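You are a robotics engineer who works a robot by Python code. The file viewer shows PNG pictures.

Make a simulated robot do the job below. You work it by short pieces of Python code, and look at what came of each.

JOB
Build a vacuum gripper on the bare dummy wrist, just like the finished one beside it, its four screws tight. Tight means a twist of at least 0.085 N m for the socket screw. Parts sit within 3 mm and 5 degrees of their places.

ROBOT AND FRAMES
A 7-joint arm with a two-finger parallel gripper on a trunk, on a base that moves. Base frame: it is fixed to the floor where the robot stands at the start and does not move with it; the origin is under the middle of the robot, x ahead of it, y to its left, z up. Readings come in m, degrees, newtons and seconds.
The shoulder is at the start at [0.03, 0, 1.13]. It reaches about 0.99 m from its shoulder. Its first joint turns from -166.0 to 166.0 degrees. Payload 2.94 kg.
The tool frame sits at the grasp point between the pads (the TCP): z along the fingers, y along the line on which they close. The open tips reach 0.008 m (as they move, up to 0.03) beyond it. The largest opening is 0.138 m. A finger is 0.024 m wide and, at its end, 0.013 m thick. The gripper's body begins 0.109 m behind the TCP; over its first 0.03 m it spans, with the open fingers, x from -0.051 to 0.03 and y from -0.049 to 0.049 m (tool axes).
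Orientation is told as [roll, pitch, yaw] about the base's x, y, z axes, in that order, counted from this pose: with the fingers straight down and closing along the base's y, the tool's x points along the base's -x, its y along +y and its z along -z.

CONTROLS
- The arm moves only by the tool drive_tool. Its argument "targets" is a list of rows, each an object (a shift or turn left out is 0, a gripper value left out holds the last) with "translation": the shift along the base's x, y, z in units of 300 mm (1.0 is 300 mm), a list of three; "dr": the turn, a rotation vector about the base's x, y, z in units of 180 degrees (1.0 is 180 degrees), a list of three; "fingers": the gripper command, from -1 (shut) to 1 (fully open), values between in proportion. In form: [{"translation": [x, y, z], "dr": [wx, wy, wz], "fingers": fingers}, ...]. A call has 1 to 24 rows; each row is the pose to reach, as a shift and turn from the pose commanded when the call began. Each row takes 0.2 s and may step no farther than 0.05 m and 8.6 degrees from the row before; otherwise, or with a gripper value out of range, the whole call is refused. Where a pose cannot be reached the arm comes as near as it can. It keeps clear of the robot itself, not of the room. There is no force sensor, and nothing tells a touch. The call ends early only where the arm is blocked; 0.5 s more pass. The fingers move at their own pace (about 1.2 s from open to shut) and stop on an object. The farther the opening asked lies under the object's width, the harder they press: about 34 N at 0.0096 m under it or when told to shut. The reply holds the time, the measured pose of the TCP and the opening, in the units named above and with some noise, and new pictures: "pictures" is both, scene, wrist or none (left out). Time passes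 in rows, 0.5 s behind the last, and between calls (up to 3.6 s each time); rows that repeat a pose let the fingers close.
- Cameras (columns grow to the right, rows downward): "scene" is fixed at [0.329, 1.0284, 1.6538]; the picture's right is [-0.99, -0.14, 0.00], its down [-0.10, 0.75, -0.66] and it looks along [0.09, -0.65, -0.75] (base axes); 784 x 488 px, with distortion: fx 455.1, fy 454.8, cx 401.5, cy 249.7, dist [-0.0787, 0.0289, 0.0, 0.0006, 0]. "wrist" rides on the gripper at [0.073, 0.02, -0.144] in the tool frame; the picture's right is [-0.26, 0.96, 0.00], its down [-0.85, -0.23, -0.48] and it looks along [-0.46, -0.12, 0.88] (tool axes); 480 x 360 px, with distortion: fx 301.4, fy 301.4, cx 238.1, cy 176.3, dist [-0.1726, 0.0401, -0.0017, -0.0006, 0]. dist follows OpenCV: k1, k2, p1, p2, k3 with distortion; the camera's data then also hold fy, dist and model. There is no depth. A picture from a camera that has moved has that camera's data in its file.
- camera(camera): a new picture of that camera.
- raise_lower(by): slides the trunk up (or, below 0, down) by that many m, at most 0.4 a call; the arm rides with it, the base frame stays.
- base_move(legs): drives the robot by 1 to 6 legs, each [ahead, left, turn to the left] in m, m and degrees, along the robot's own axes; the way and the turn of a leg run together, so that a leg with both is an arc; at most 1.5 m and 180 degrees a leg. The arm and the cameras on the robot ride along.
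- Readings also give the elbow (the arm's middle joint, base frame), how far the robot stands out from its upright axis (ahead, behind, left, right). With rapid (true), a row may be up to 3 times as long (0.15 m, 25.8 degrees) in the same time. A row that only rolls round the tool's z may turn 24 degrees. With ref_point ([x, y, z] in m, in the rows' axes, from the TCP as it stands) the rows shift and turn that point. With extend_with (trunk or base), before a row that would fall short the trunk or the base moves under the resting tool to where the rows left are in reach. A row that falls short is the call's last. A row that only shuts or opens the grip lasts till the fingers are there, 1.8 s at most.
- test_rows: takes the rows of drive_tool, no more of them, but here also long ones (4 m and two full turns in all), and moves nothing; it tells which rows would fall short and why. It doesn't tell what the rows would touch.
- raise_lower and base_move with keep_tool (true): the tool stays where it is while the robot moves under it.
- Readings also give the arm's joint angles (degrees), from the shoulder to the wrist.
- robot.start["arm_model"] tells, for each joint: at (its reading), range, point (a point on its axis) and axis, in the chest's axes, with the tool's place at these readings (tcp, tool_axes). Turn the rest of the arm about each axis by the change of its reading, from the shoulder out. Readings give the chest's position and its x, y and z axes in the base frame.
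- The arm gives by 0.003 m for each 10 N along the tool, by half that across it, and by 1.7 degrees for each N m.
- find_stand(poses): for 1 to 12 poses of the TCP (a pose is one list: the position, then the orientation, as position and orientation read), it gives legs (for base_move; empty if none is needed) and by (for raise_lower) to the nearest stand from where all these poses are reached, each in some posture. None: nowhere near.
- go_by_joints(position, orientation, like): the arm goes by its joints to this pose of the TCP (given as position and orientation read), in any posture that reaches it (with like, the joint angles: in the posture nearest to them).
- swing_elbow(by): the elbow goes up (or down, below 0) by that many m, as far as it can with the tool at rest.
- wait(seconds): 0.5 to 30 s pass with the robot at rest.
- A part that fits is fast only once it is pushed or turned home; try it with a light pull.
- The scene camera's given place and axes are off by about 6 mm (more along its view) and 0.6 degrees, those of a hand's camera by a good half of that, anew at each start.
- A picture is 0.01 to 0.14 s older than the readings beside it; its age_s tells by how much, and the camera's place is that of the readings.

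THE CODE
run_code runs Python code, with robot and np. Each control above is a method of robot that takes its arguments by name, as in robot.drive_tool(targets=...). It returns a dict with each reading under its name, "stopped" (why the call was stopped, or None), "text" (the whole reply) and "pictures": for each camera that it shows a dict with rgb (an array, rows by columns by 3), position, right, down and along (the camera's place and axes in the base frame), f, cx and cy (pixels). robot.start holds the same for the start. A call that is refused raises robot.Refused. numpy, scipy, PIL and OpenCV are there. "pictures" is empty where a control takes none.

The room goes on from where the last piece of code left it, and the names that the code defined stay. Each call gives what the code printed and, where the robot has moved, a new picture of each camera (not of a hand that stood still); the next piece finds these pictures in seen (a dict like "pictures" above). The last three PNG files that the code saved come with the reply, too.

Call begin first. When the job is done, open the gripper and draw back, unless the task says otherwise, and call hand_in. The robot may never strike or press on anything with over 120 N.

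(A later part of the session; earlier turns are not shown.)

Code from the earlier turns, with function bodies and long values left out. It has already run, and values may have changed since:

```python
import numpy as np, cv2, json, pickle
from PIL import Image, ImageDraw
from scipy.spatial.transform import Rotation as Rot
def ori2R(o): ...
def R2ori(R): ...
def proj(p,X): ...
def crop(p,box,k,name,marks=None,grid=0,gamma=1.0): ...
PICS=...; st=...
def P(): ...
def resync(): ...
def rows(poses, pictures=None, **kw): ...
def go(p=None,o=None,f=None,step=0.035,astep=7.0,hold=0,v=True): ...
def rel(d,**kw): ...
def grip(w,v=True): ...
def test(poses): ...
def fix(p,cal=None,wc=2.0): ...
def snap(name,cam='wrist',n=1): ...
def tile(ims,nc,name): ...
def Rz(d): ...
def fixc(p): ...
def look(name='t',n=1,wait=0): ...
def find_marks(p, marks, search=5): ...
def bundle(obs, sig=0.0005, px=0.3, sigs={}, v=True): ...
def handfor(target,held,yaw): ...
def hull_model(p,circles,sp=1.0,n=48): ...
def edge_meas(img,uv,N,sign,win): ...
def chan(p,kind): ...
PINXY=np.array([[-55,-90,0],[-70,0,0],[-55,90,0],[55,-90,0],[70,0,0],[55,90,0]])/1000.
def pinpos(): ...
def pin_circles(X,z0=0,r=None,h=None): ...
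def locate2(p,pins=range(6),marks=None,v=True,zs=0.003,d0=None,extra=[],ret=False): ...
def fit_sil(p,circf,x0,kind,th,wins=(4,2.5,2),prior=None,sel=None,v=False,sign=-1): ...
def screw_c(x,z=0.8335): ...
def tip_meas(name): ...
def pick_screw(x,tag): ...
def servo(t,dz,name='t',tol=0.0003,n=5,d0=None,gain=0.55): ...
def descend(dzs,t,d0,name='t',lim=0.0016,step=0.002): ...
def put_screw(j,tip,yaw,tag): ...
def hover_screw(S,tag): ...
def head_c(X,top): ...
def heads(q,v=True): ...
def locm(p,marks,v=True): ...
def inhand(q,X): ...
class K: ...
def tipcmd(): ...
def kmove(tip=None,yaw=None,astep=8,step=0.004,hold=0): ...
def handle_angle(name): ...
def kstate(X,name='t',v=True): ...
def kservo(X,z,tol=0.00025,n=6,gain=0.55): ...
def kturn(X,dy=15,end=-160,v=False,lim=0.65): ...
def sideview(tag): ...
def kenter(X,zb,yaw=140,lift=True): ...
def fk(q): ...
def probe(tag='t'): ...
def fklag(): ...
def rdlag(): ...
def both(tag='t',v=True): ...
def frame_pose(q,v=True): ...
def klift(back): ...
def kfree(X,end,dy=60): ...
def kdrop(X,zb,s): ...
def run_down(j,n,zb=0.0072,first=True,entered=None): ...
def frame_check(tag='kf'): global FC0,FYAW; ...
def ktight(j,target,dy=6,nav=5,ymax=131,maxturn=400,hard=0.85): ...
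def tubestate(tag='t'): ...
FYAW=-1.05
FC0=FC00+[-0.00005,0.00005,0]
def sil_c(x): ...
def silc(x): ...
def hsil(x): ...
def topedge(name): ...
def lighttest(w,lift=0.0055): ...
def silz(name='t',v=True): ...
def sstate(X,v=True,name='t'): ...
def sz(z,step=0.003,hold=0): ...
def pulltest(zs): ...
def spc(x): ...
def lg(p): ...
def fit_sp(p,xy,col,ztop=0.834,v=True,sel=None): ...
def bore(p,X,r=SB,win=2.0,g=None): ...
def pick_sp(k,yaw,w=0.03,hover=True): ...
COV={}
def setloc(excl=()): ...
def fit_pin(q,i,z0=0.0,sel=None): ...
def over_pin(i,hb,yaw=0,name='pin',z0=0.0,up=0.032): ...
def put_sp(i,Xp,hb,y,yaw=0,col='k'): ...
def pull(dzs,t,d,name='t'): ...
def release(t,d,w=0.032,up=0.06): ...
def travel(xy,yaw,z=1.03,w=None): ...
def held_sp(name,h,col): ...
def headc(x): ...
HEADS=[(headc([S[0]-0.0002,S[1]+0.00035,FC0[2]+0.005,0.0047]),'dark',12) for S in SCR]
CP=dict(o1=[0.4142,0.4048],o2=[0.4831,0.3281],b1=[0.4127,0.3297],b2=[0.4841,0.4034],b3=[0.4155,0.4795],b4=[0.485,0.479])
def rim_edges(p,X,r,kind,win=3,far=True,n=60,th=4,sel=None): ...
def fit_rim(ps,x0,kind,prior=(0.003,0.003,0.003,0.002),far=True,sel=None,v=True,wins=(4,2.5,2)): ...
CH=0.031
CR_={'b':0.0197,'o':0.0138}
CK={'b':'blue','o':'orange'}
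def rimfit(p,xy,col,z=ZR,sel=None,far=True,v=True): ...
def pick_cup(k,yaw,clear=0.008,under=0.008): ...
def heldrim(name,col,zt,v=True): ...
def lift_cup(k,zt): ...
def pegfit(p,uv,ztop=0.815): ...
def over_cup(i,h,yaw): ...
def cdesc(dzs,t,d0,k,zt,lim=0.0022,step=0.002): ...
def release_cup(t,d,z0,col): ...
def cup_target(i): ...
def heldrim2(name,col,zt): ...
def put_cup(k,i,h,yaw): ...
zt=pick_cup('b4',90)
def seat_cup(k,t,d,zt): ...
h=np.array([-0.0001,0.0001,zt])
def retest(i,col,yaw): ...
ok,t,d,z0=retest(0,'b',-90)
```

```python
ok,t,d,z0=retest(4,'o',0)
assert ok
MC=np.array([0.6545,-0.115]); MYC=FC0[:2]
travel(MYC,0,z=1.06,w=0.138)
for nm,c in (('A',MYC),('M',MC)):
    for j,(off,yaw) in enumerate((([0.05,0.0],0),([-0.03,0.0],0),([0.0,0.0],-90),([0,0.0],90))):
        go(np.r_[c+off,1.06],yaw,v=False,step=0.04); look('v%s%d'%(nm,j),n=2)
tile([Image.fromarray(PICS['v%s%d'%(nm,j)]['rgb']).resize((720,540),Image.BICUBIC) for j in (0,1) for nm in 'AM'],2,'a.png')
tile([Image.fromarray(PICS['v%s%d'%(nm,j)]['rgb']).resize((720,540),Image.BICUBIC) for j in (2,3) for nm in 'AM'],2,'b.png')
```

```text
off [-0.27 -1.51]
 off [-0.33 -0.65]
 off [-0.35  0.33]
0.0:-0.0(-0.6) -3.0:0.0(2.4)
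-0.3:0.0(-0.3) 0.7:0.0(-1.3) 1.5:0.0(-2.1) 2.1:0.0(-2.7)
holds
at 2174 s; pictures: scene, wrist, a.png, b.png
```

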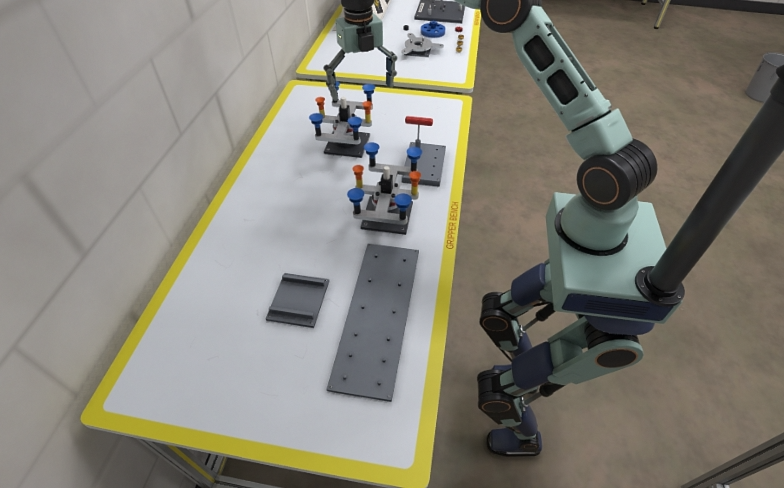

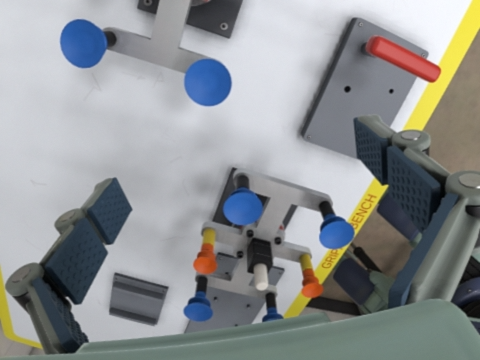

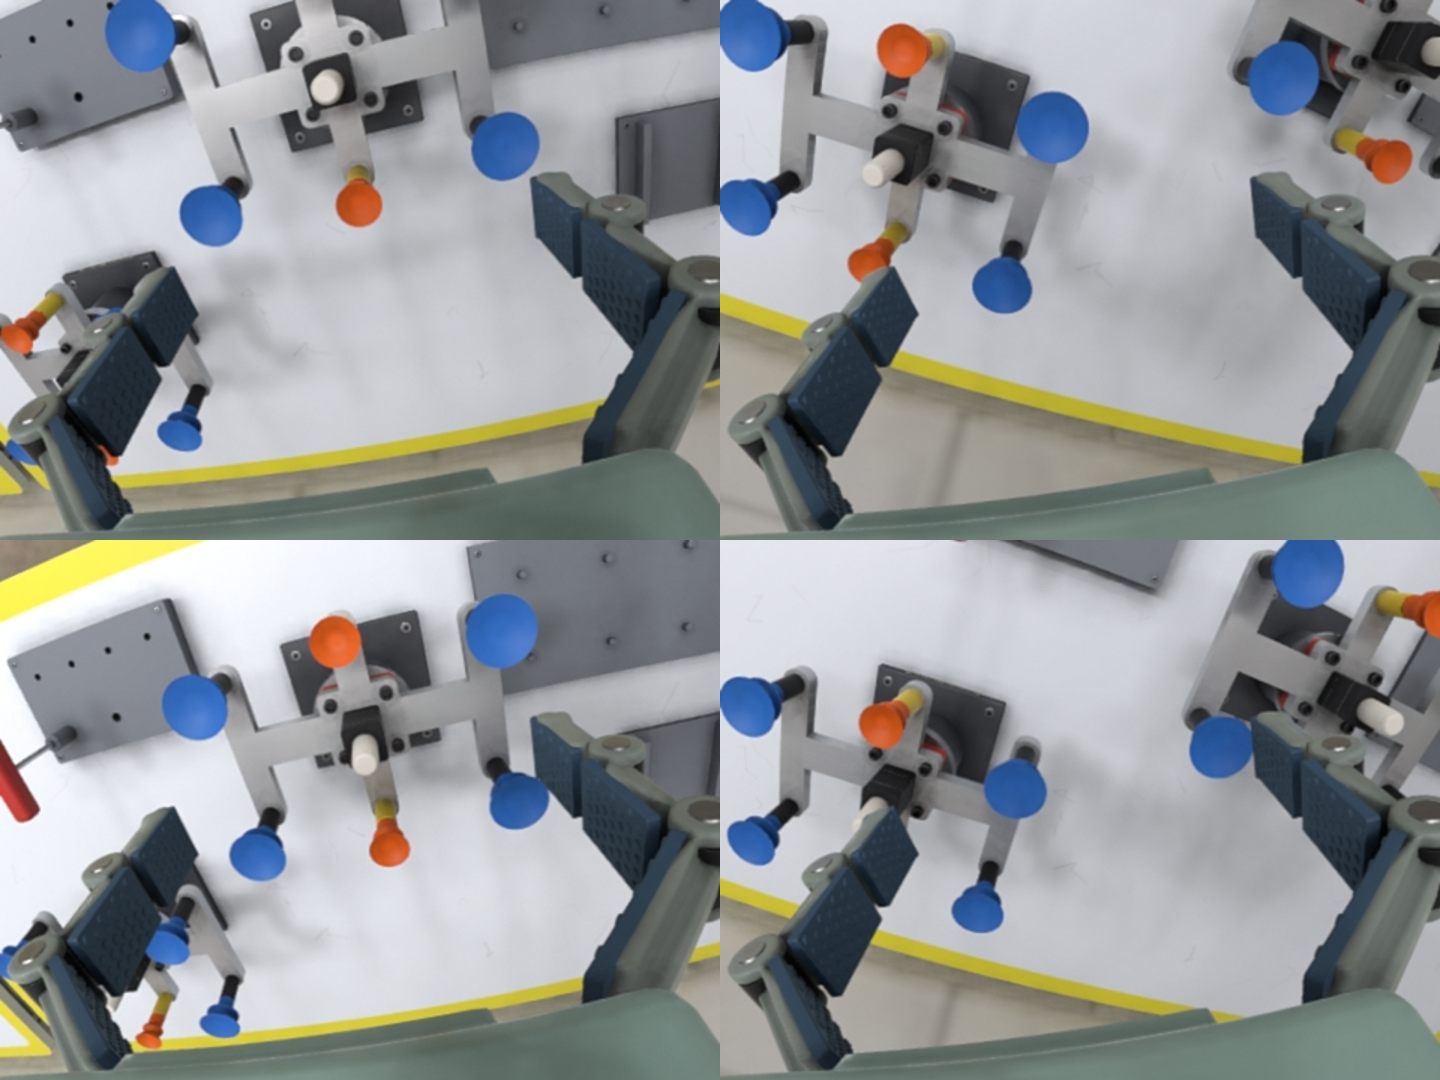

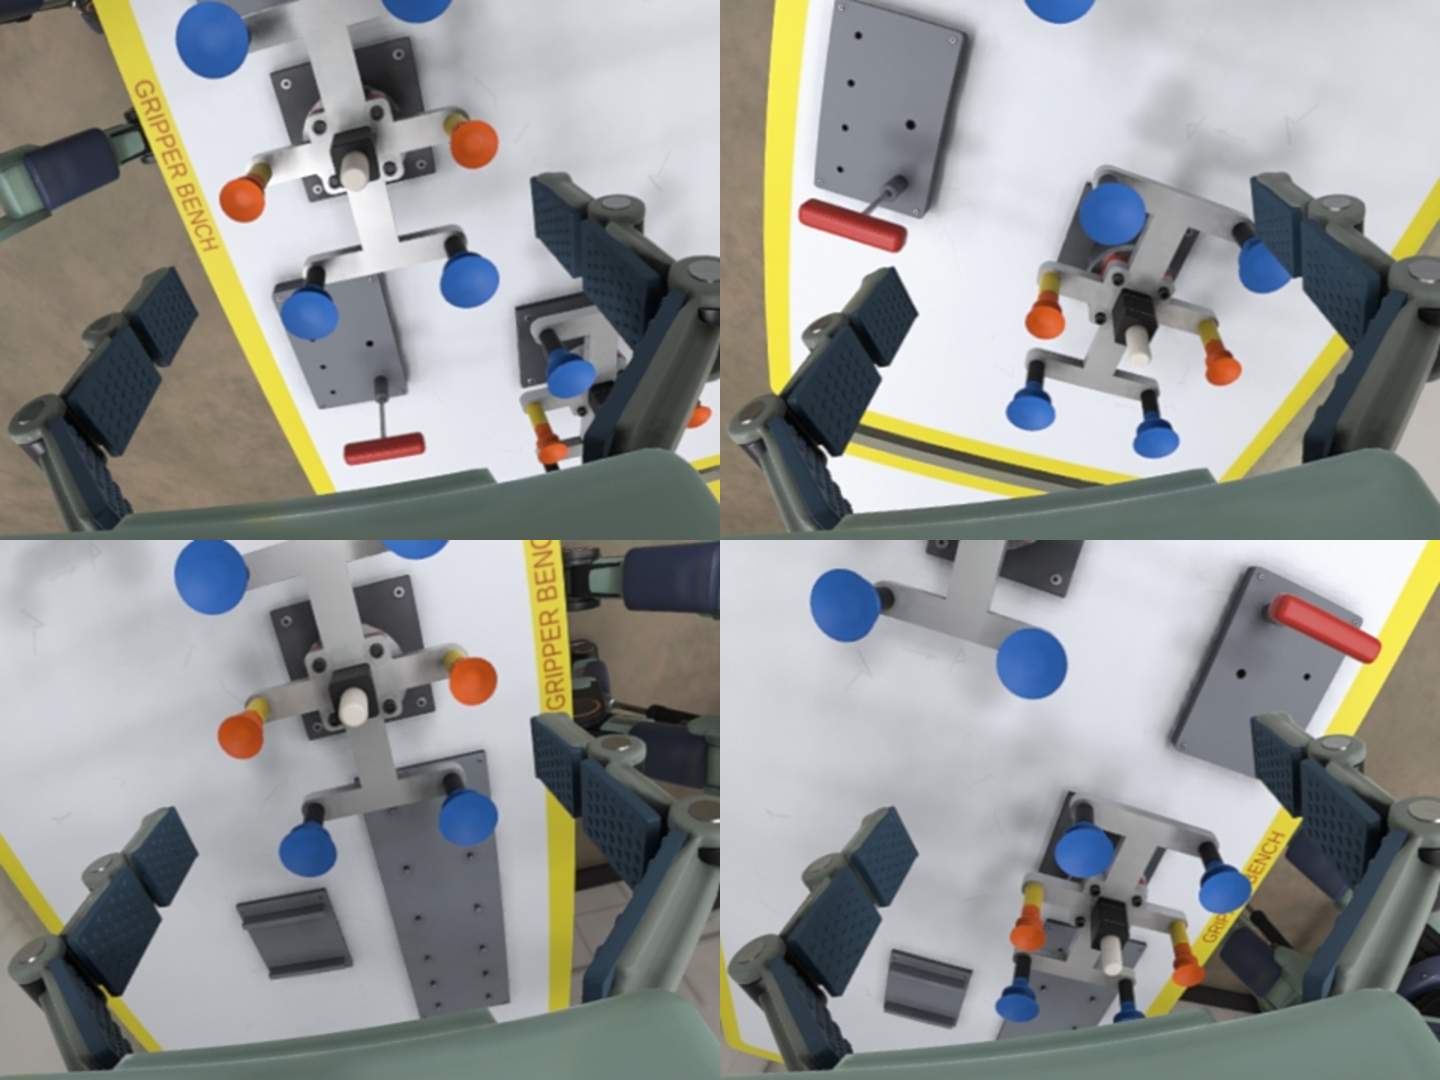

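```python
for nm in 'AM':
    for j in range(4):
        p=PICS['v%s%d'%(nm,j)]; print(nm,j,'cmd',p['cmd'],R2ori(p['cmdR']).round(1),'tcp',p['tcp'],R2ori(p['R']).round(1),p['q'])
print(st.r['text'])
s=snap('end0','scene',n=2)
tile([Image.fromarray(s['rgb']),Image.fromarray(PICS['sl1s']['rgb'])],2,'a.png')
```

```text
A 0 cmd [0.5303 0.1788 1.06  ] [0. 0. 0.] tcp [0.5319 0.1801 1.0587] [-0.1  0.1  0.1] [22.9, 27.1, 8.9, 86.0, -4.5, 67.5, -13.3]
A 1 cmd [0.4503 0.1788 1.06  ] [0. 0. 0.] tcp [0.4509 0.1803 1.0603] [-0.2 -0.2  0. ] [26.6, 15.2, 8.3, 103.4, -2.5, 61.2, -17.3]
A 2 cmd [0.4803 0.1788 1.06  ] [  0.   0. -90.] tcp [0.4808 0.1793 1.0601] [  0.    0.  -90.1] [13.5, 19.5, -6.0, 97.2, 2.2, 63.4, 69.9]
A 3 cmd [0.4803 0.1788 1.06  ] [ 0.  0. 90.] tcp [0.4812 0.1798 1.0606] [ 0.1 -0.1 90. ] [38.0, 20.9, 24.7, 97.0, -9.4, 64.2, -100.6]
M 0 cmd [ 0.7045 -0.115   1.06  ] [0. 0. 0.] tcp [ 0.6231 -0.0038  1.058 ] [-0.2  0.  33.1] [29.7, 68.4, 5.3, 10.3, -5.1, 101.2, -62.0]
M 1 cmd [ 0.6245 -0.115   1.06  ] [-0.  0.  0.] tcp [ 0.5403 -0.004   1.0585] [-0.4 -0.2 33.2] [39.3, 42.0, 12.1, 61.5, -8.3, 76.8, -61.7]
M 2 cmd [ 0.6545 -0.115   1.06  ] [  0.   0. -90.] tcp [ 0.5714 -0.0051  1.0584] [ -0.3   0.  -57.1] [29.0, 48.4, -5.6, 49.2, 4.0, 82.8, 23.6]
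M 3 cmd [ 0.6545 -0.115   1.06  ] [ 0.  0. 90.] tcp [ 0.5721 -0.0038  1.0603] [  0.1  -0.1 123.1] [42.4, 49.9, 25.6, 49.8, -19.4, 83.7, -146.2]
clock: 2173.7
position: [0.5721, -0.0038, 1.0603]
orientation: [0.1, -0.1, 123.1]
opening: 0.1373
joint angles: [42.4, 49.9, 25.6, 49.8, -19.4, 83.7, -146.2]
elbow: [0.253, 0.1433, 1.3422]
joints allow a turn about the tool's z of: [340.0, -30.0]
trunk travel left (down, up): [-0.35, 0.104]
robot x, y, heading: [-0.0054, 0.331, -0.2]
stands out: [0.658, 0.283, 0.283, 0.428]
chest position: [-0.0061, 0.3309, 1.1301]
chest axes: [[1.0, -0.001, 0.0001], [0.001, 1.0, 0.0], [-0.0001, 0.0, 1.0]]
at 2174 s; pictures: a.png
```

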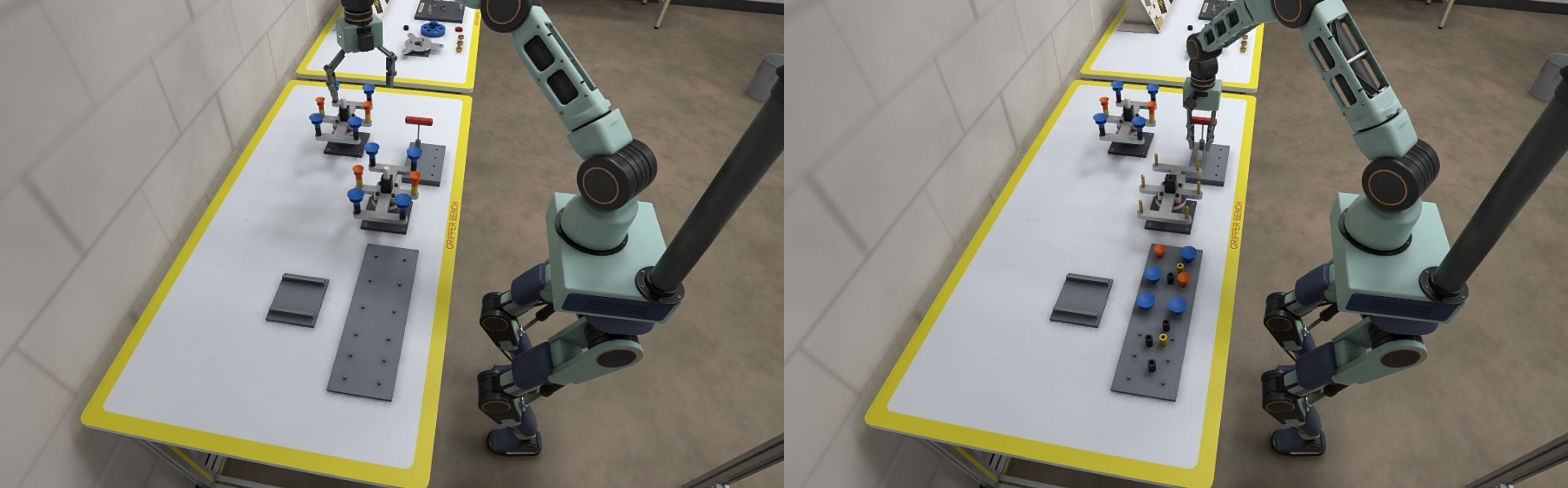

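```python
resync(); st.CR=ori2R([0,0,R2ori(st.CR)[2]])
for j in range(4):
    p=PICS['vM%d'%j]; p['cmd']=p['tcp'].copy(); p['cmdR']=p['R'].copy()
VA=[locate2(fixc('vA%d'%j),ret=True,v=False,pins=[],extra=HEADS)[1] for j in range(4)]
VM=[fix('vM%d'%j) for j in range(4)]+[fix(n) for n in ('cm1','cm2','cm3','cm4')]
def vis(ps,X):
    out=[]
    for p in ps:
        u=proj(p,X)[0]
        if 30<u[0]<450 and 30<u[1]<290 and not(u[0]>325 and u[1]>95) and not(u[0]<155 and u[1]>160): out.append(p)
    return out
for nm,V,c,yw in (('mine',VA,FC0[:2],FYAW),('model',VM,[0.6545,-0.115],-1.0)):
    for i in range(6):
        X=np.r_[(PINXY@Rz(yw).T)[i][:2]+c,0.9505]; col='o' if i in (1,4) else 'b'; ps=vis(V,X)
        if len(ps)<2: print(nm,i,'few views'); continue
        x=fit_rim(ps,np.r_[X,0.0198 if col=='b' else 0.0139],CK[col],prior=(0.005,0.005,0.005,0.0003),wins=(6,4,2.5,2),v=False)
        print(nm,i,col,'views',len(ps),'off mm',((x[:2]-X[:2])*1000).round(1),'z %.1f r %.1f'%(x[2]*1000,x[3]*1000))
```

```text
mine 0 b views 2 off mm [-0.   0.1] z 950.9 r 19.7
mine 1 o views 3 off mm [0.2 0.1] z 951.0 r 13.7
mine 2 b views 2 off mm [0.1 0.2] z 950.8 r 19.7
mine 3 b views 3 off mm [ 0.1 -0.2] z 950.8 r 19.5
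mine 4 o views 4 off mm [-0.1  0.1] z 951.2 r 13.7
mine 5 few views
model 0 few views
model 1 o views 4 off mm [-0.3  1.4] z 951.3 r 13.5
model 2 b views 7 off mm [0.2 0.3] z 950.8 r 19.9
model 3 few views
model 4 few views
model 5 b views 4 off mm [-0.9  0.8] z 953.4 r 19.4
at 2174 s; pictures: none, as the robot has not moved
```

```python
go([0.50,0.15,1.06],30,v=False); go([0.48,0.36,1.06],-90,v=False)
Rt=Rot.from_euler('x',-40,degrees=True).as_matrix()@ori2R([0,0,-90])
test([([0.48,0.36,1.06],Rt),([0.48,0.36,0.955],Rt)])
go([0.48,0.36,1.04],Rt,v=False); go([0.48,0.36,0.955],Rt,step=0.02)
p=look('fs1',n=3)
I=crop(p,(90,40,400,300),4,None,gamma=0.8).rotate(180); I.save('a.png')
q=fix('fs1'); X=np.r_[pinpos()[5][:2],0.9505]
for i in (5,2):
    X=np.r_[pinpos()[i][:2],0.9505]
    x=fit_rim([q,VA[0] if i==5 else VA[1]],np.r_[X,0.0198],'blue',prior=(0.005,0.005,0.005,0.0003),wins=(6,4,2.5,2),v=False); print(i,((x[:2]-X[:2])*1000).round(1),x[2:]*1000)
```

```text
every row is in reach
go pos [0.4784, 0.3571, 0.9529] ori [-0.5, -40.2, -89.6] open 0.1373 err mm [-1.6 -2.9 -2.1] deg [-0.2  0.4  0.1] q [-28.7, 36.3, -6.1, 102.3, -36.5, 65.2, 135.7] chest 1.1294 
5 [-0.3  0.1] [951.9055  19.5661]
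2 [ 0.1 -0. ] [951.2063  19.7782]
at 2184 s; pictures: scene, wrist, a.png
```

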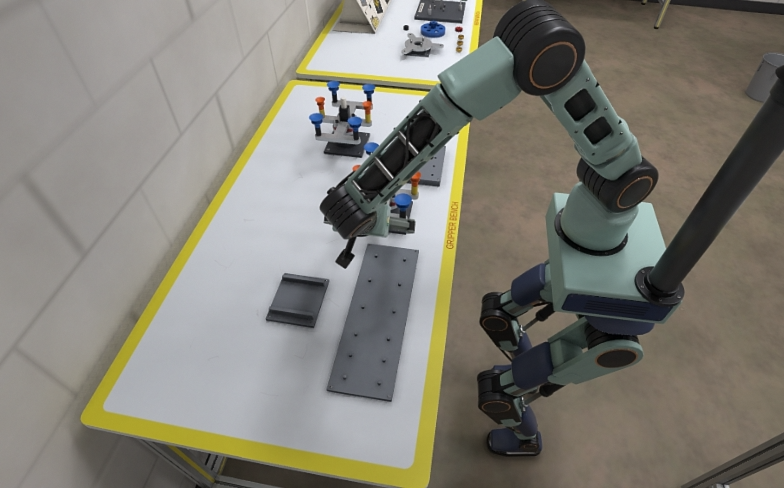

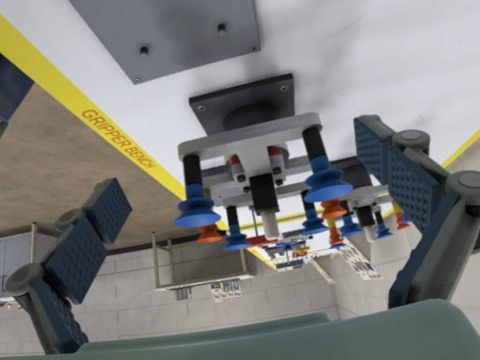

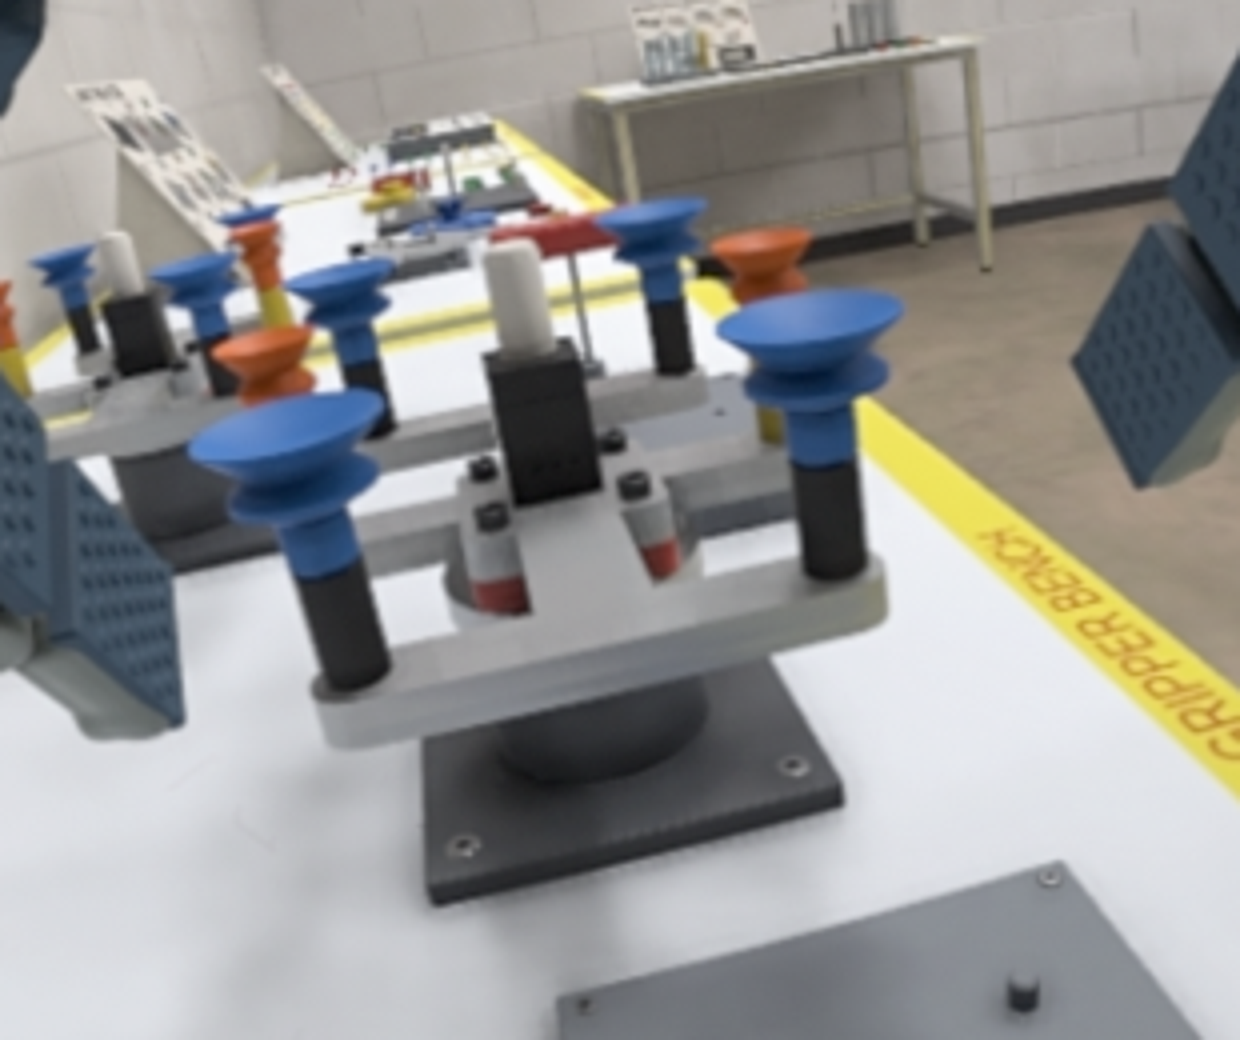

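```python
go([0.46,0.39,1.08],Rt,step=0.03,v=False); go([0.42,0.42,1.12],0,f=1.0)
def face(p,c,ang,k=10):
    # rectified view of the ejector face whose normal points along ang (deg)
    n=np.array([np.cos(np.radians(ang)),np.sin(np.radians(ang)),0]); u=np.array([-n[1],n[0],0])
    a=(np.arange(40*k)+.5)/k/1000-0.02; b=0.97-(np.arange(85*k)+.5)/k/1000
    X=np.r_[c,0]+n*0.013+a[None,:,None]*u+b[:,None,None]*np.array([0,0,1.])
    uv=proj(p,X.reshape(-1,3)).reshape(len(b),len(a),2).astype(np.float32)
    im=cv2.remap(p['rgb'],uv[...,0],uv[...,1],cv2.INTER_CUBIC); return Image.fromarray((255*np.clip(im/110.,0,1)**0.6).astype(np.uint8))
Mc=np.array([0.6545,-0.1145]); Ac=FC0[:2]
L=[face(fix('fin3'),Mc,179,6),face(fix('fin4'),Mc,89,6),face(fix('cm1'),Mc,89,6),face(fix('cm4'),Mc,89,6),face(fix('cm2'),Mc,179,6),
   face(VA[1],Ac,179,6),face(fix('fs1'),Ac,89,6),face(fix('cm1'),Ac,-91,6),face(fix('cm4'),Ac,-1,6),face(fix('vM1'),Ac,-91,6)]
tile(L,5,'a.png')
```

```text
go pos [0.4189, 0.4173, 1.1178] ori [-0.4, 0.0, 0.4] open 0.1373 err mm [-1.1 -2.7 -2.2] deg [-0.4 -0.   0.4] q [-13.1, 5.0, -0.3, 106.0, -0.3, 69.0, 12.4] chest 1.1293
at 2189 s; pictures: scene, wrist, a.png
```

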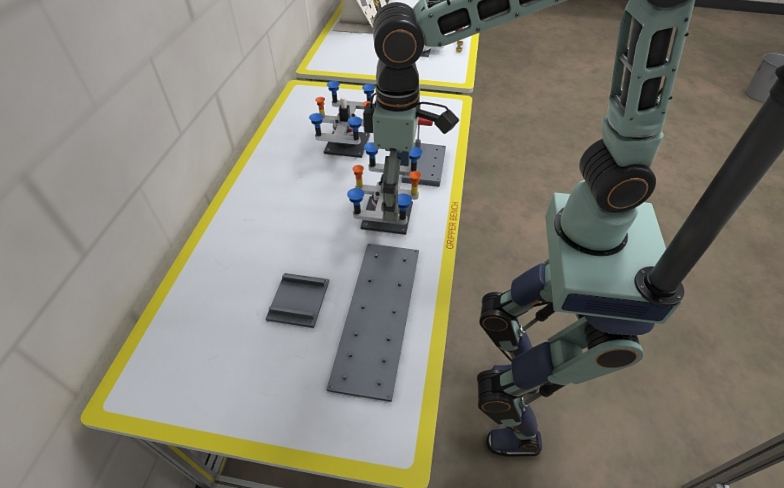

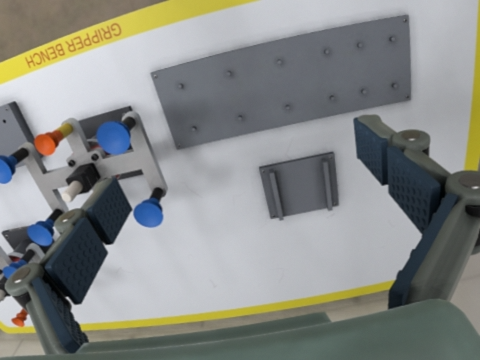

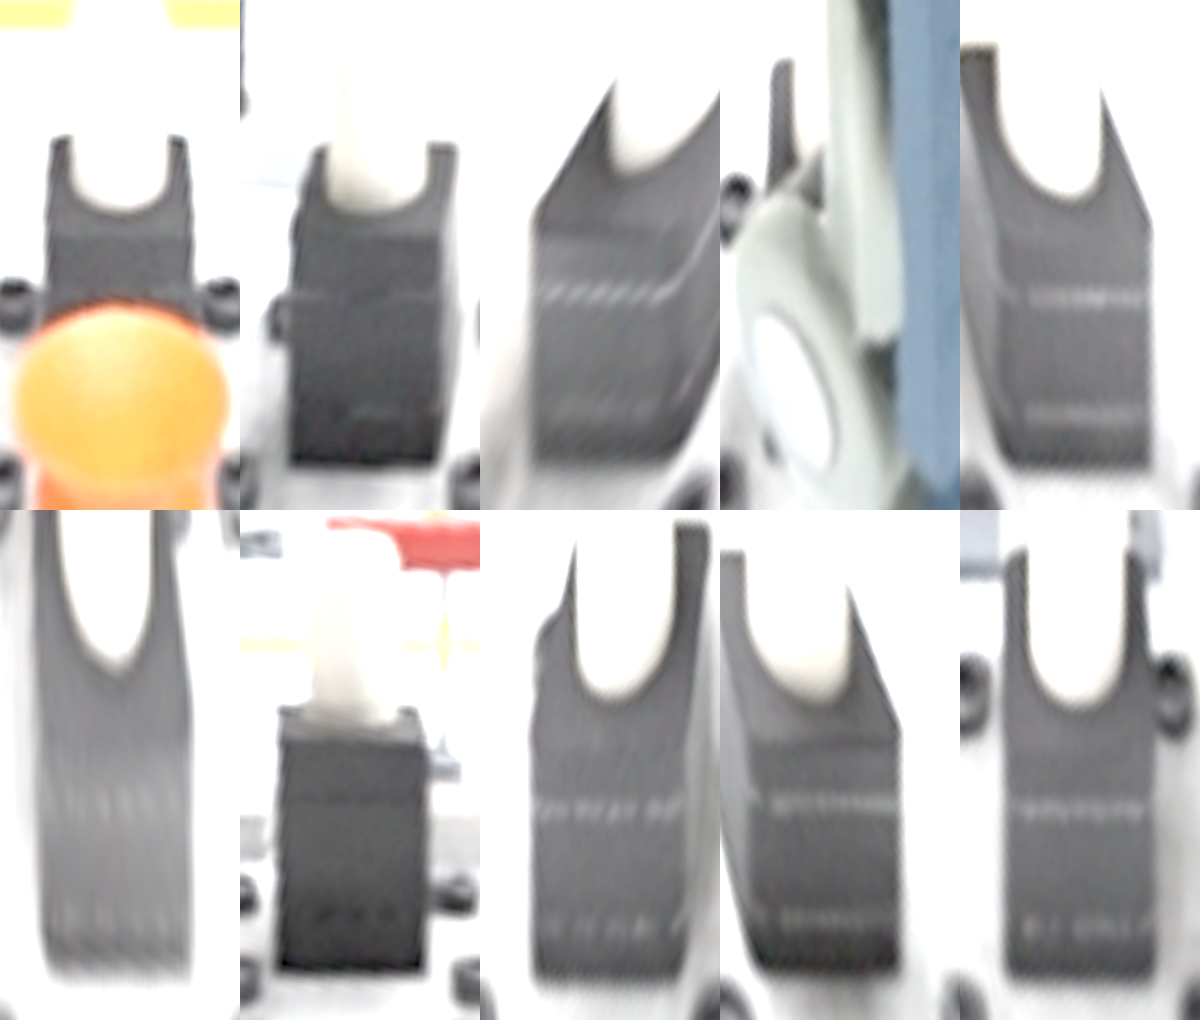

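Request:
hand_in()

```text
Handed in.
```

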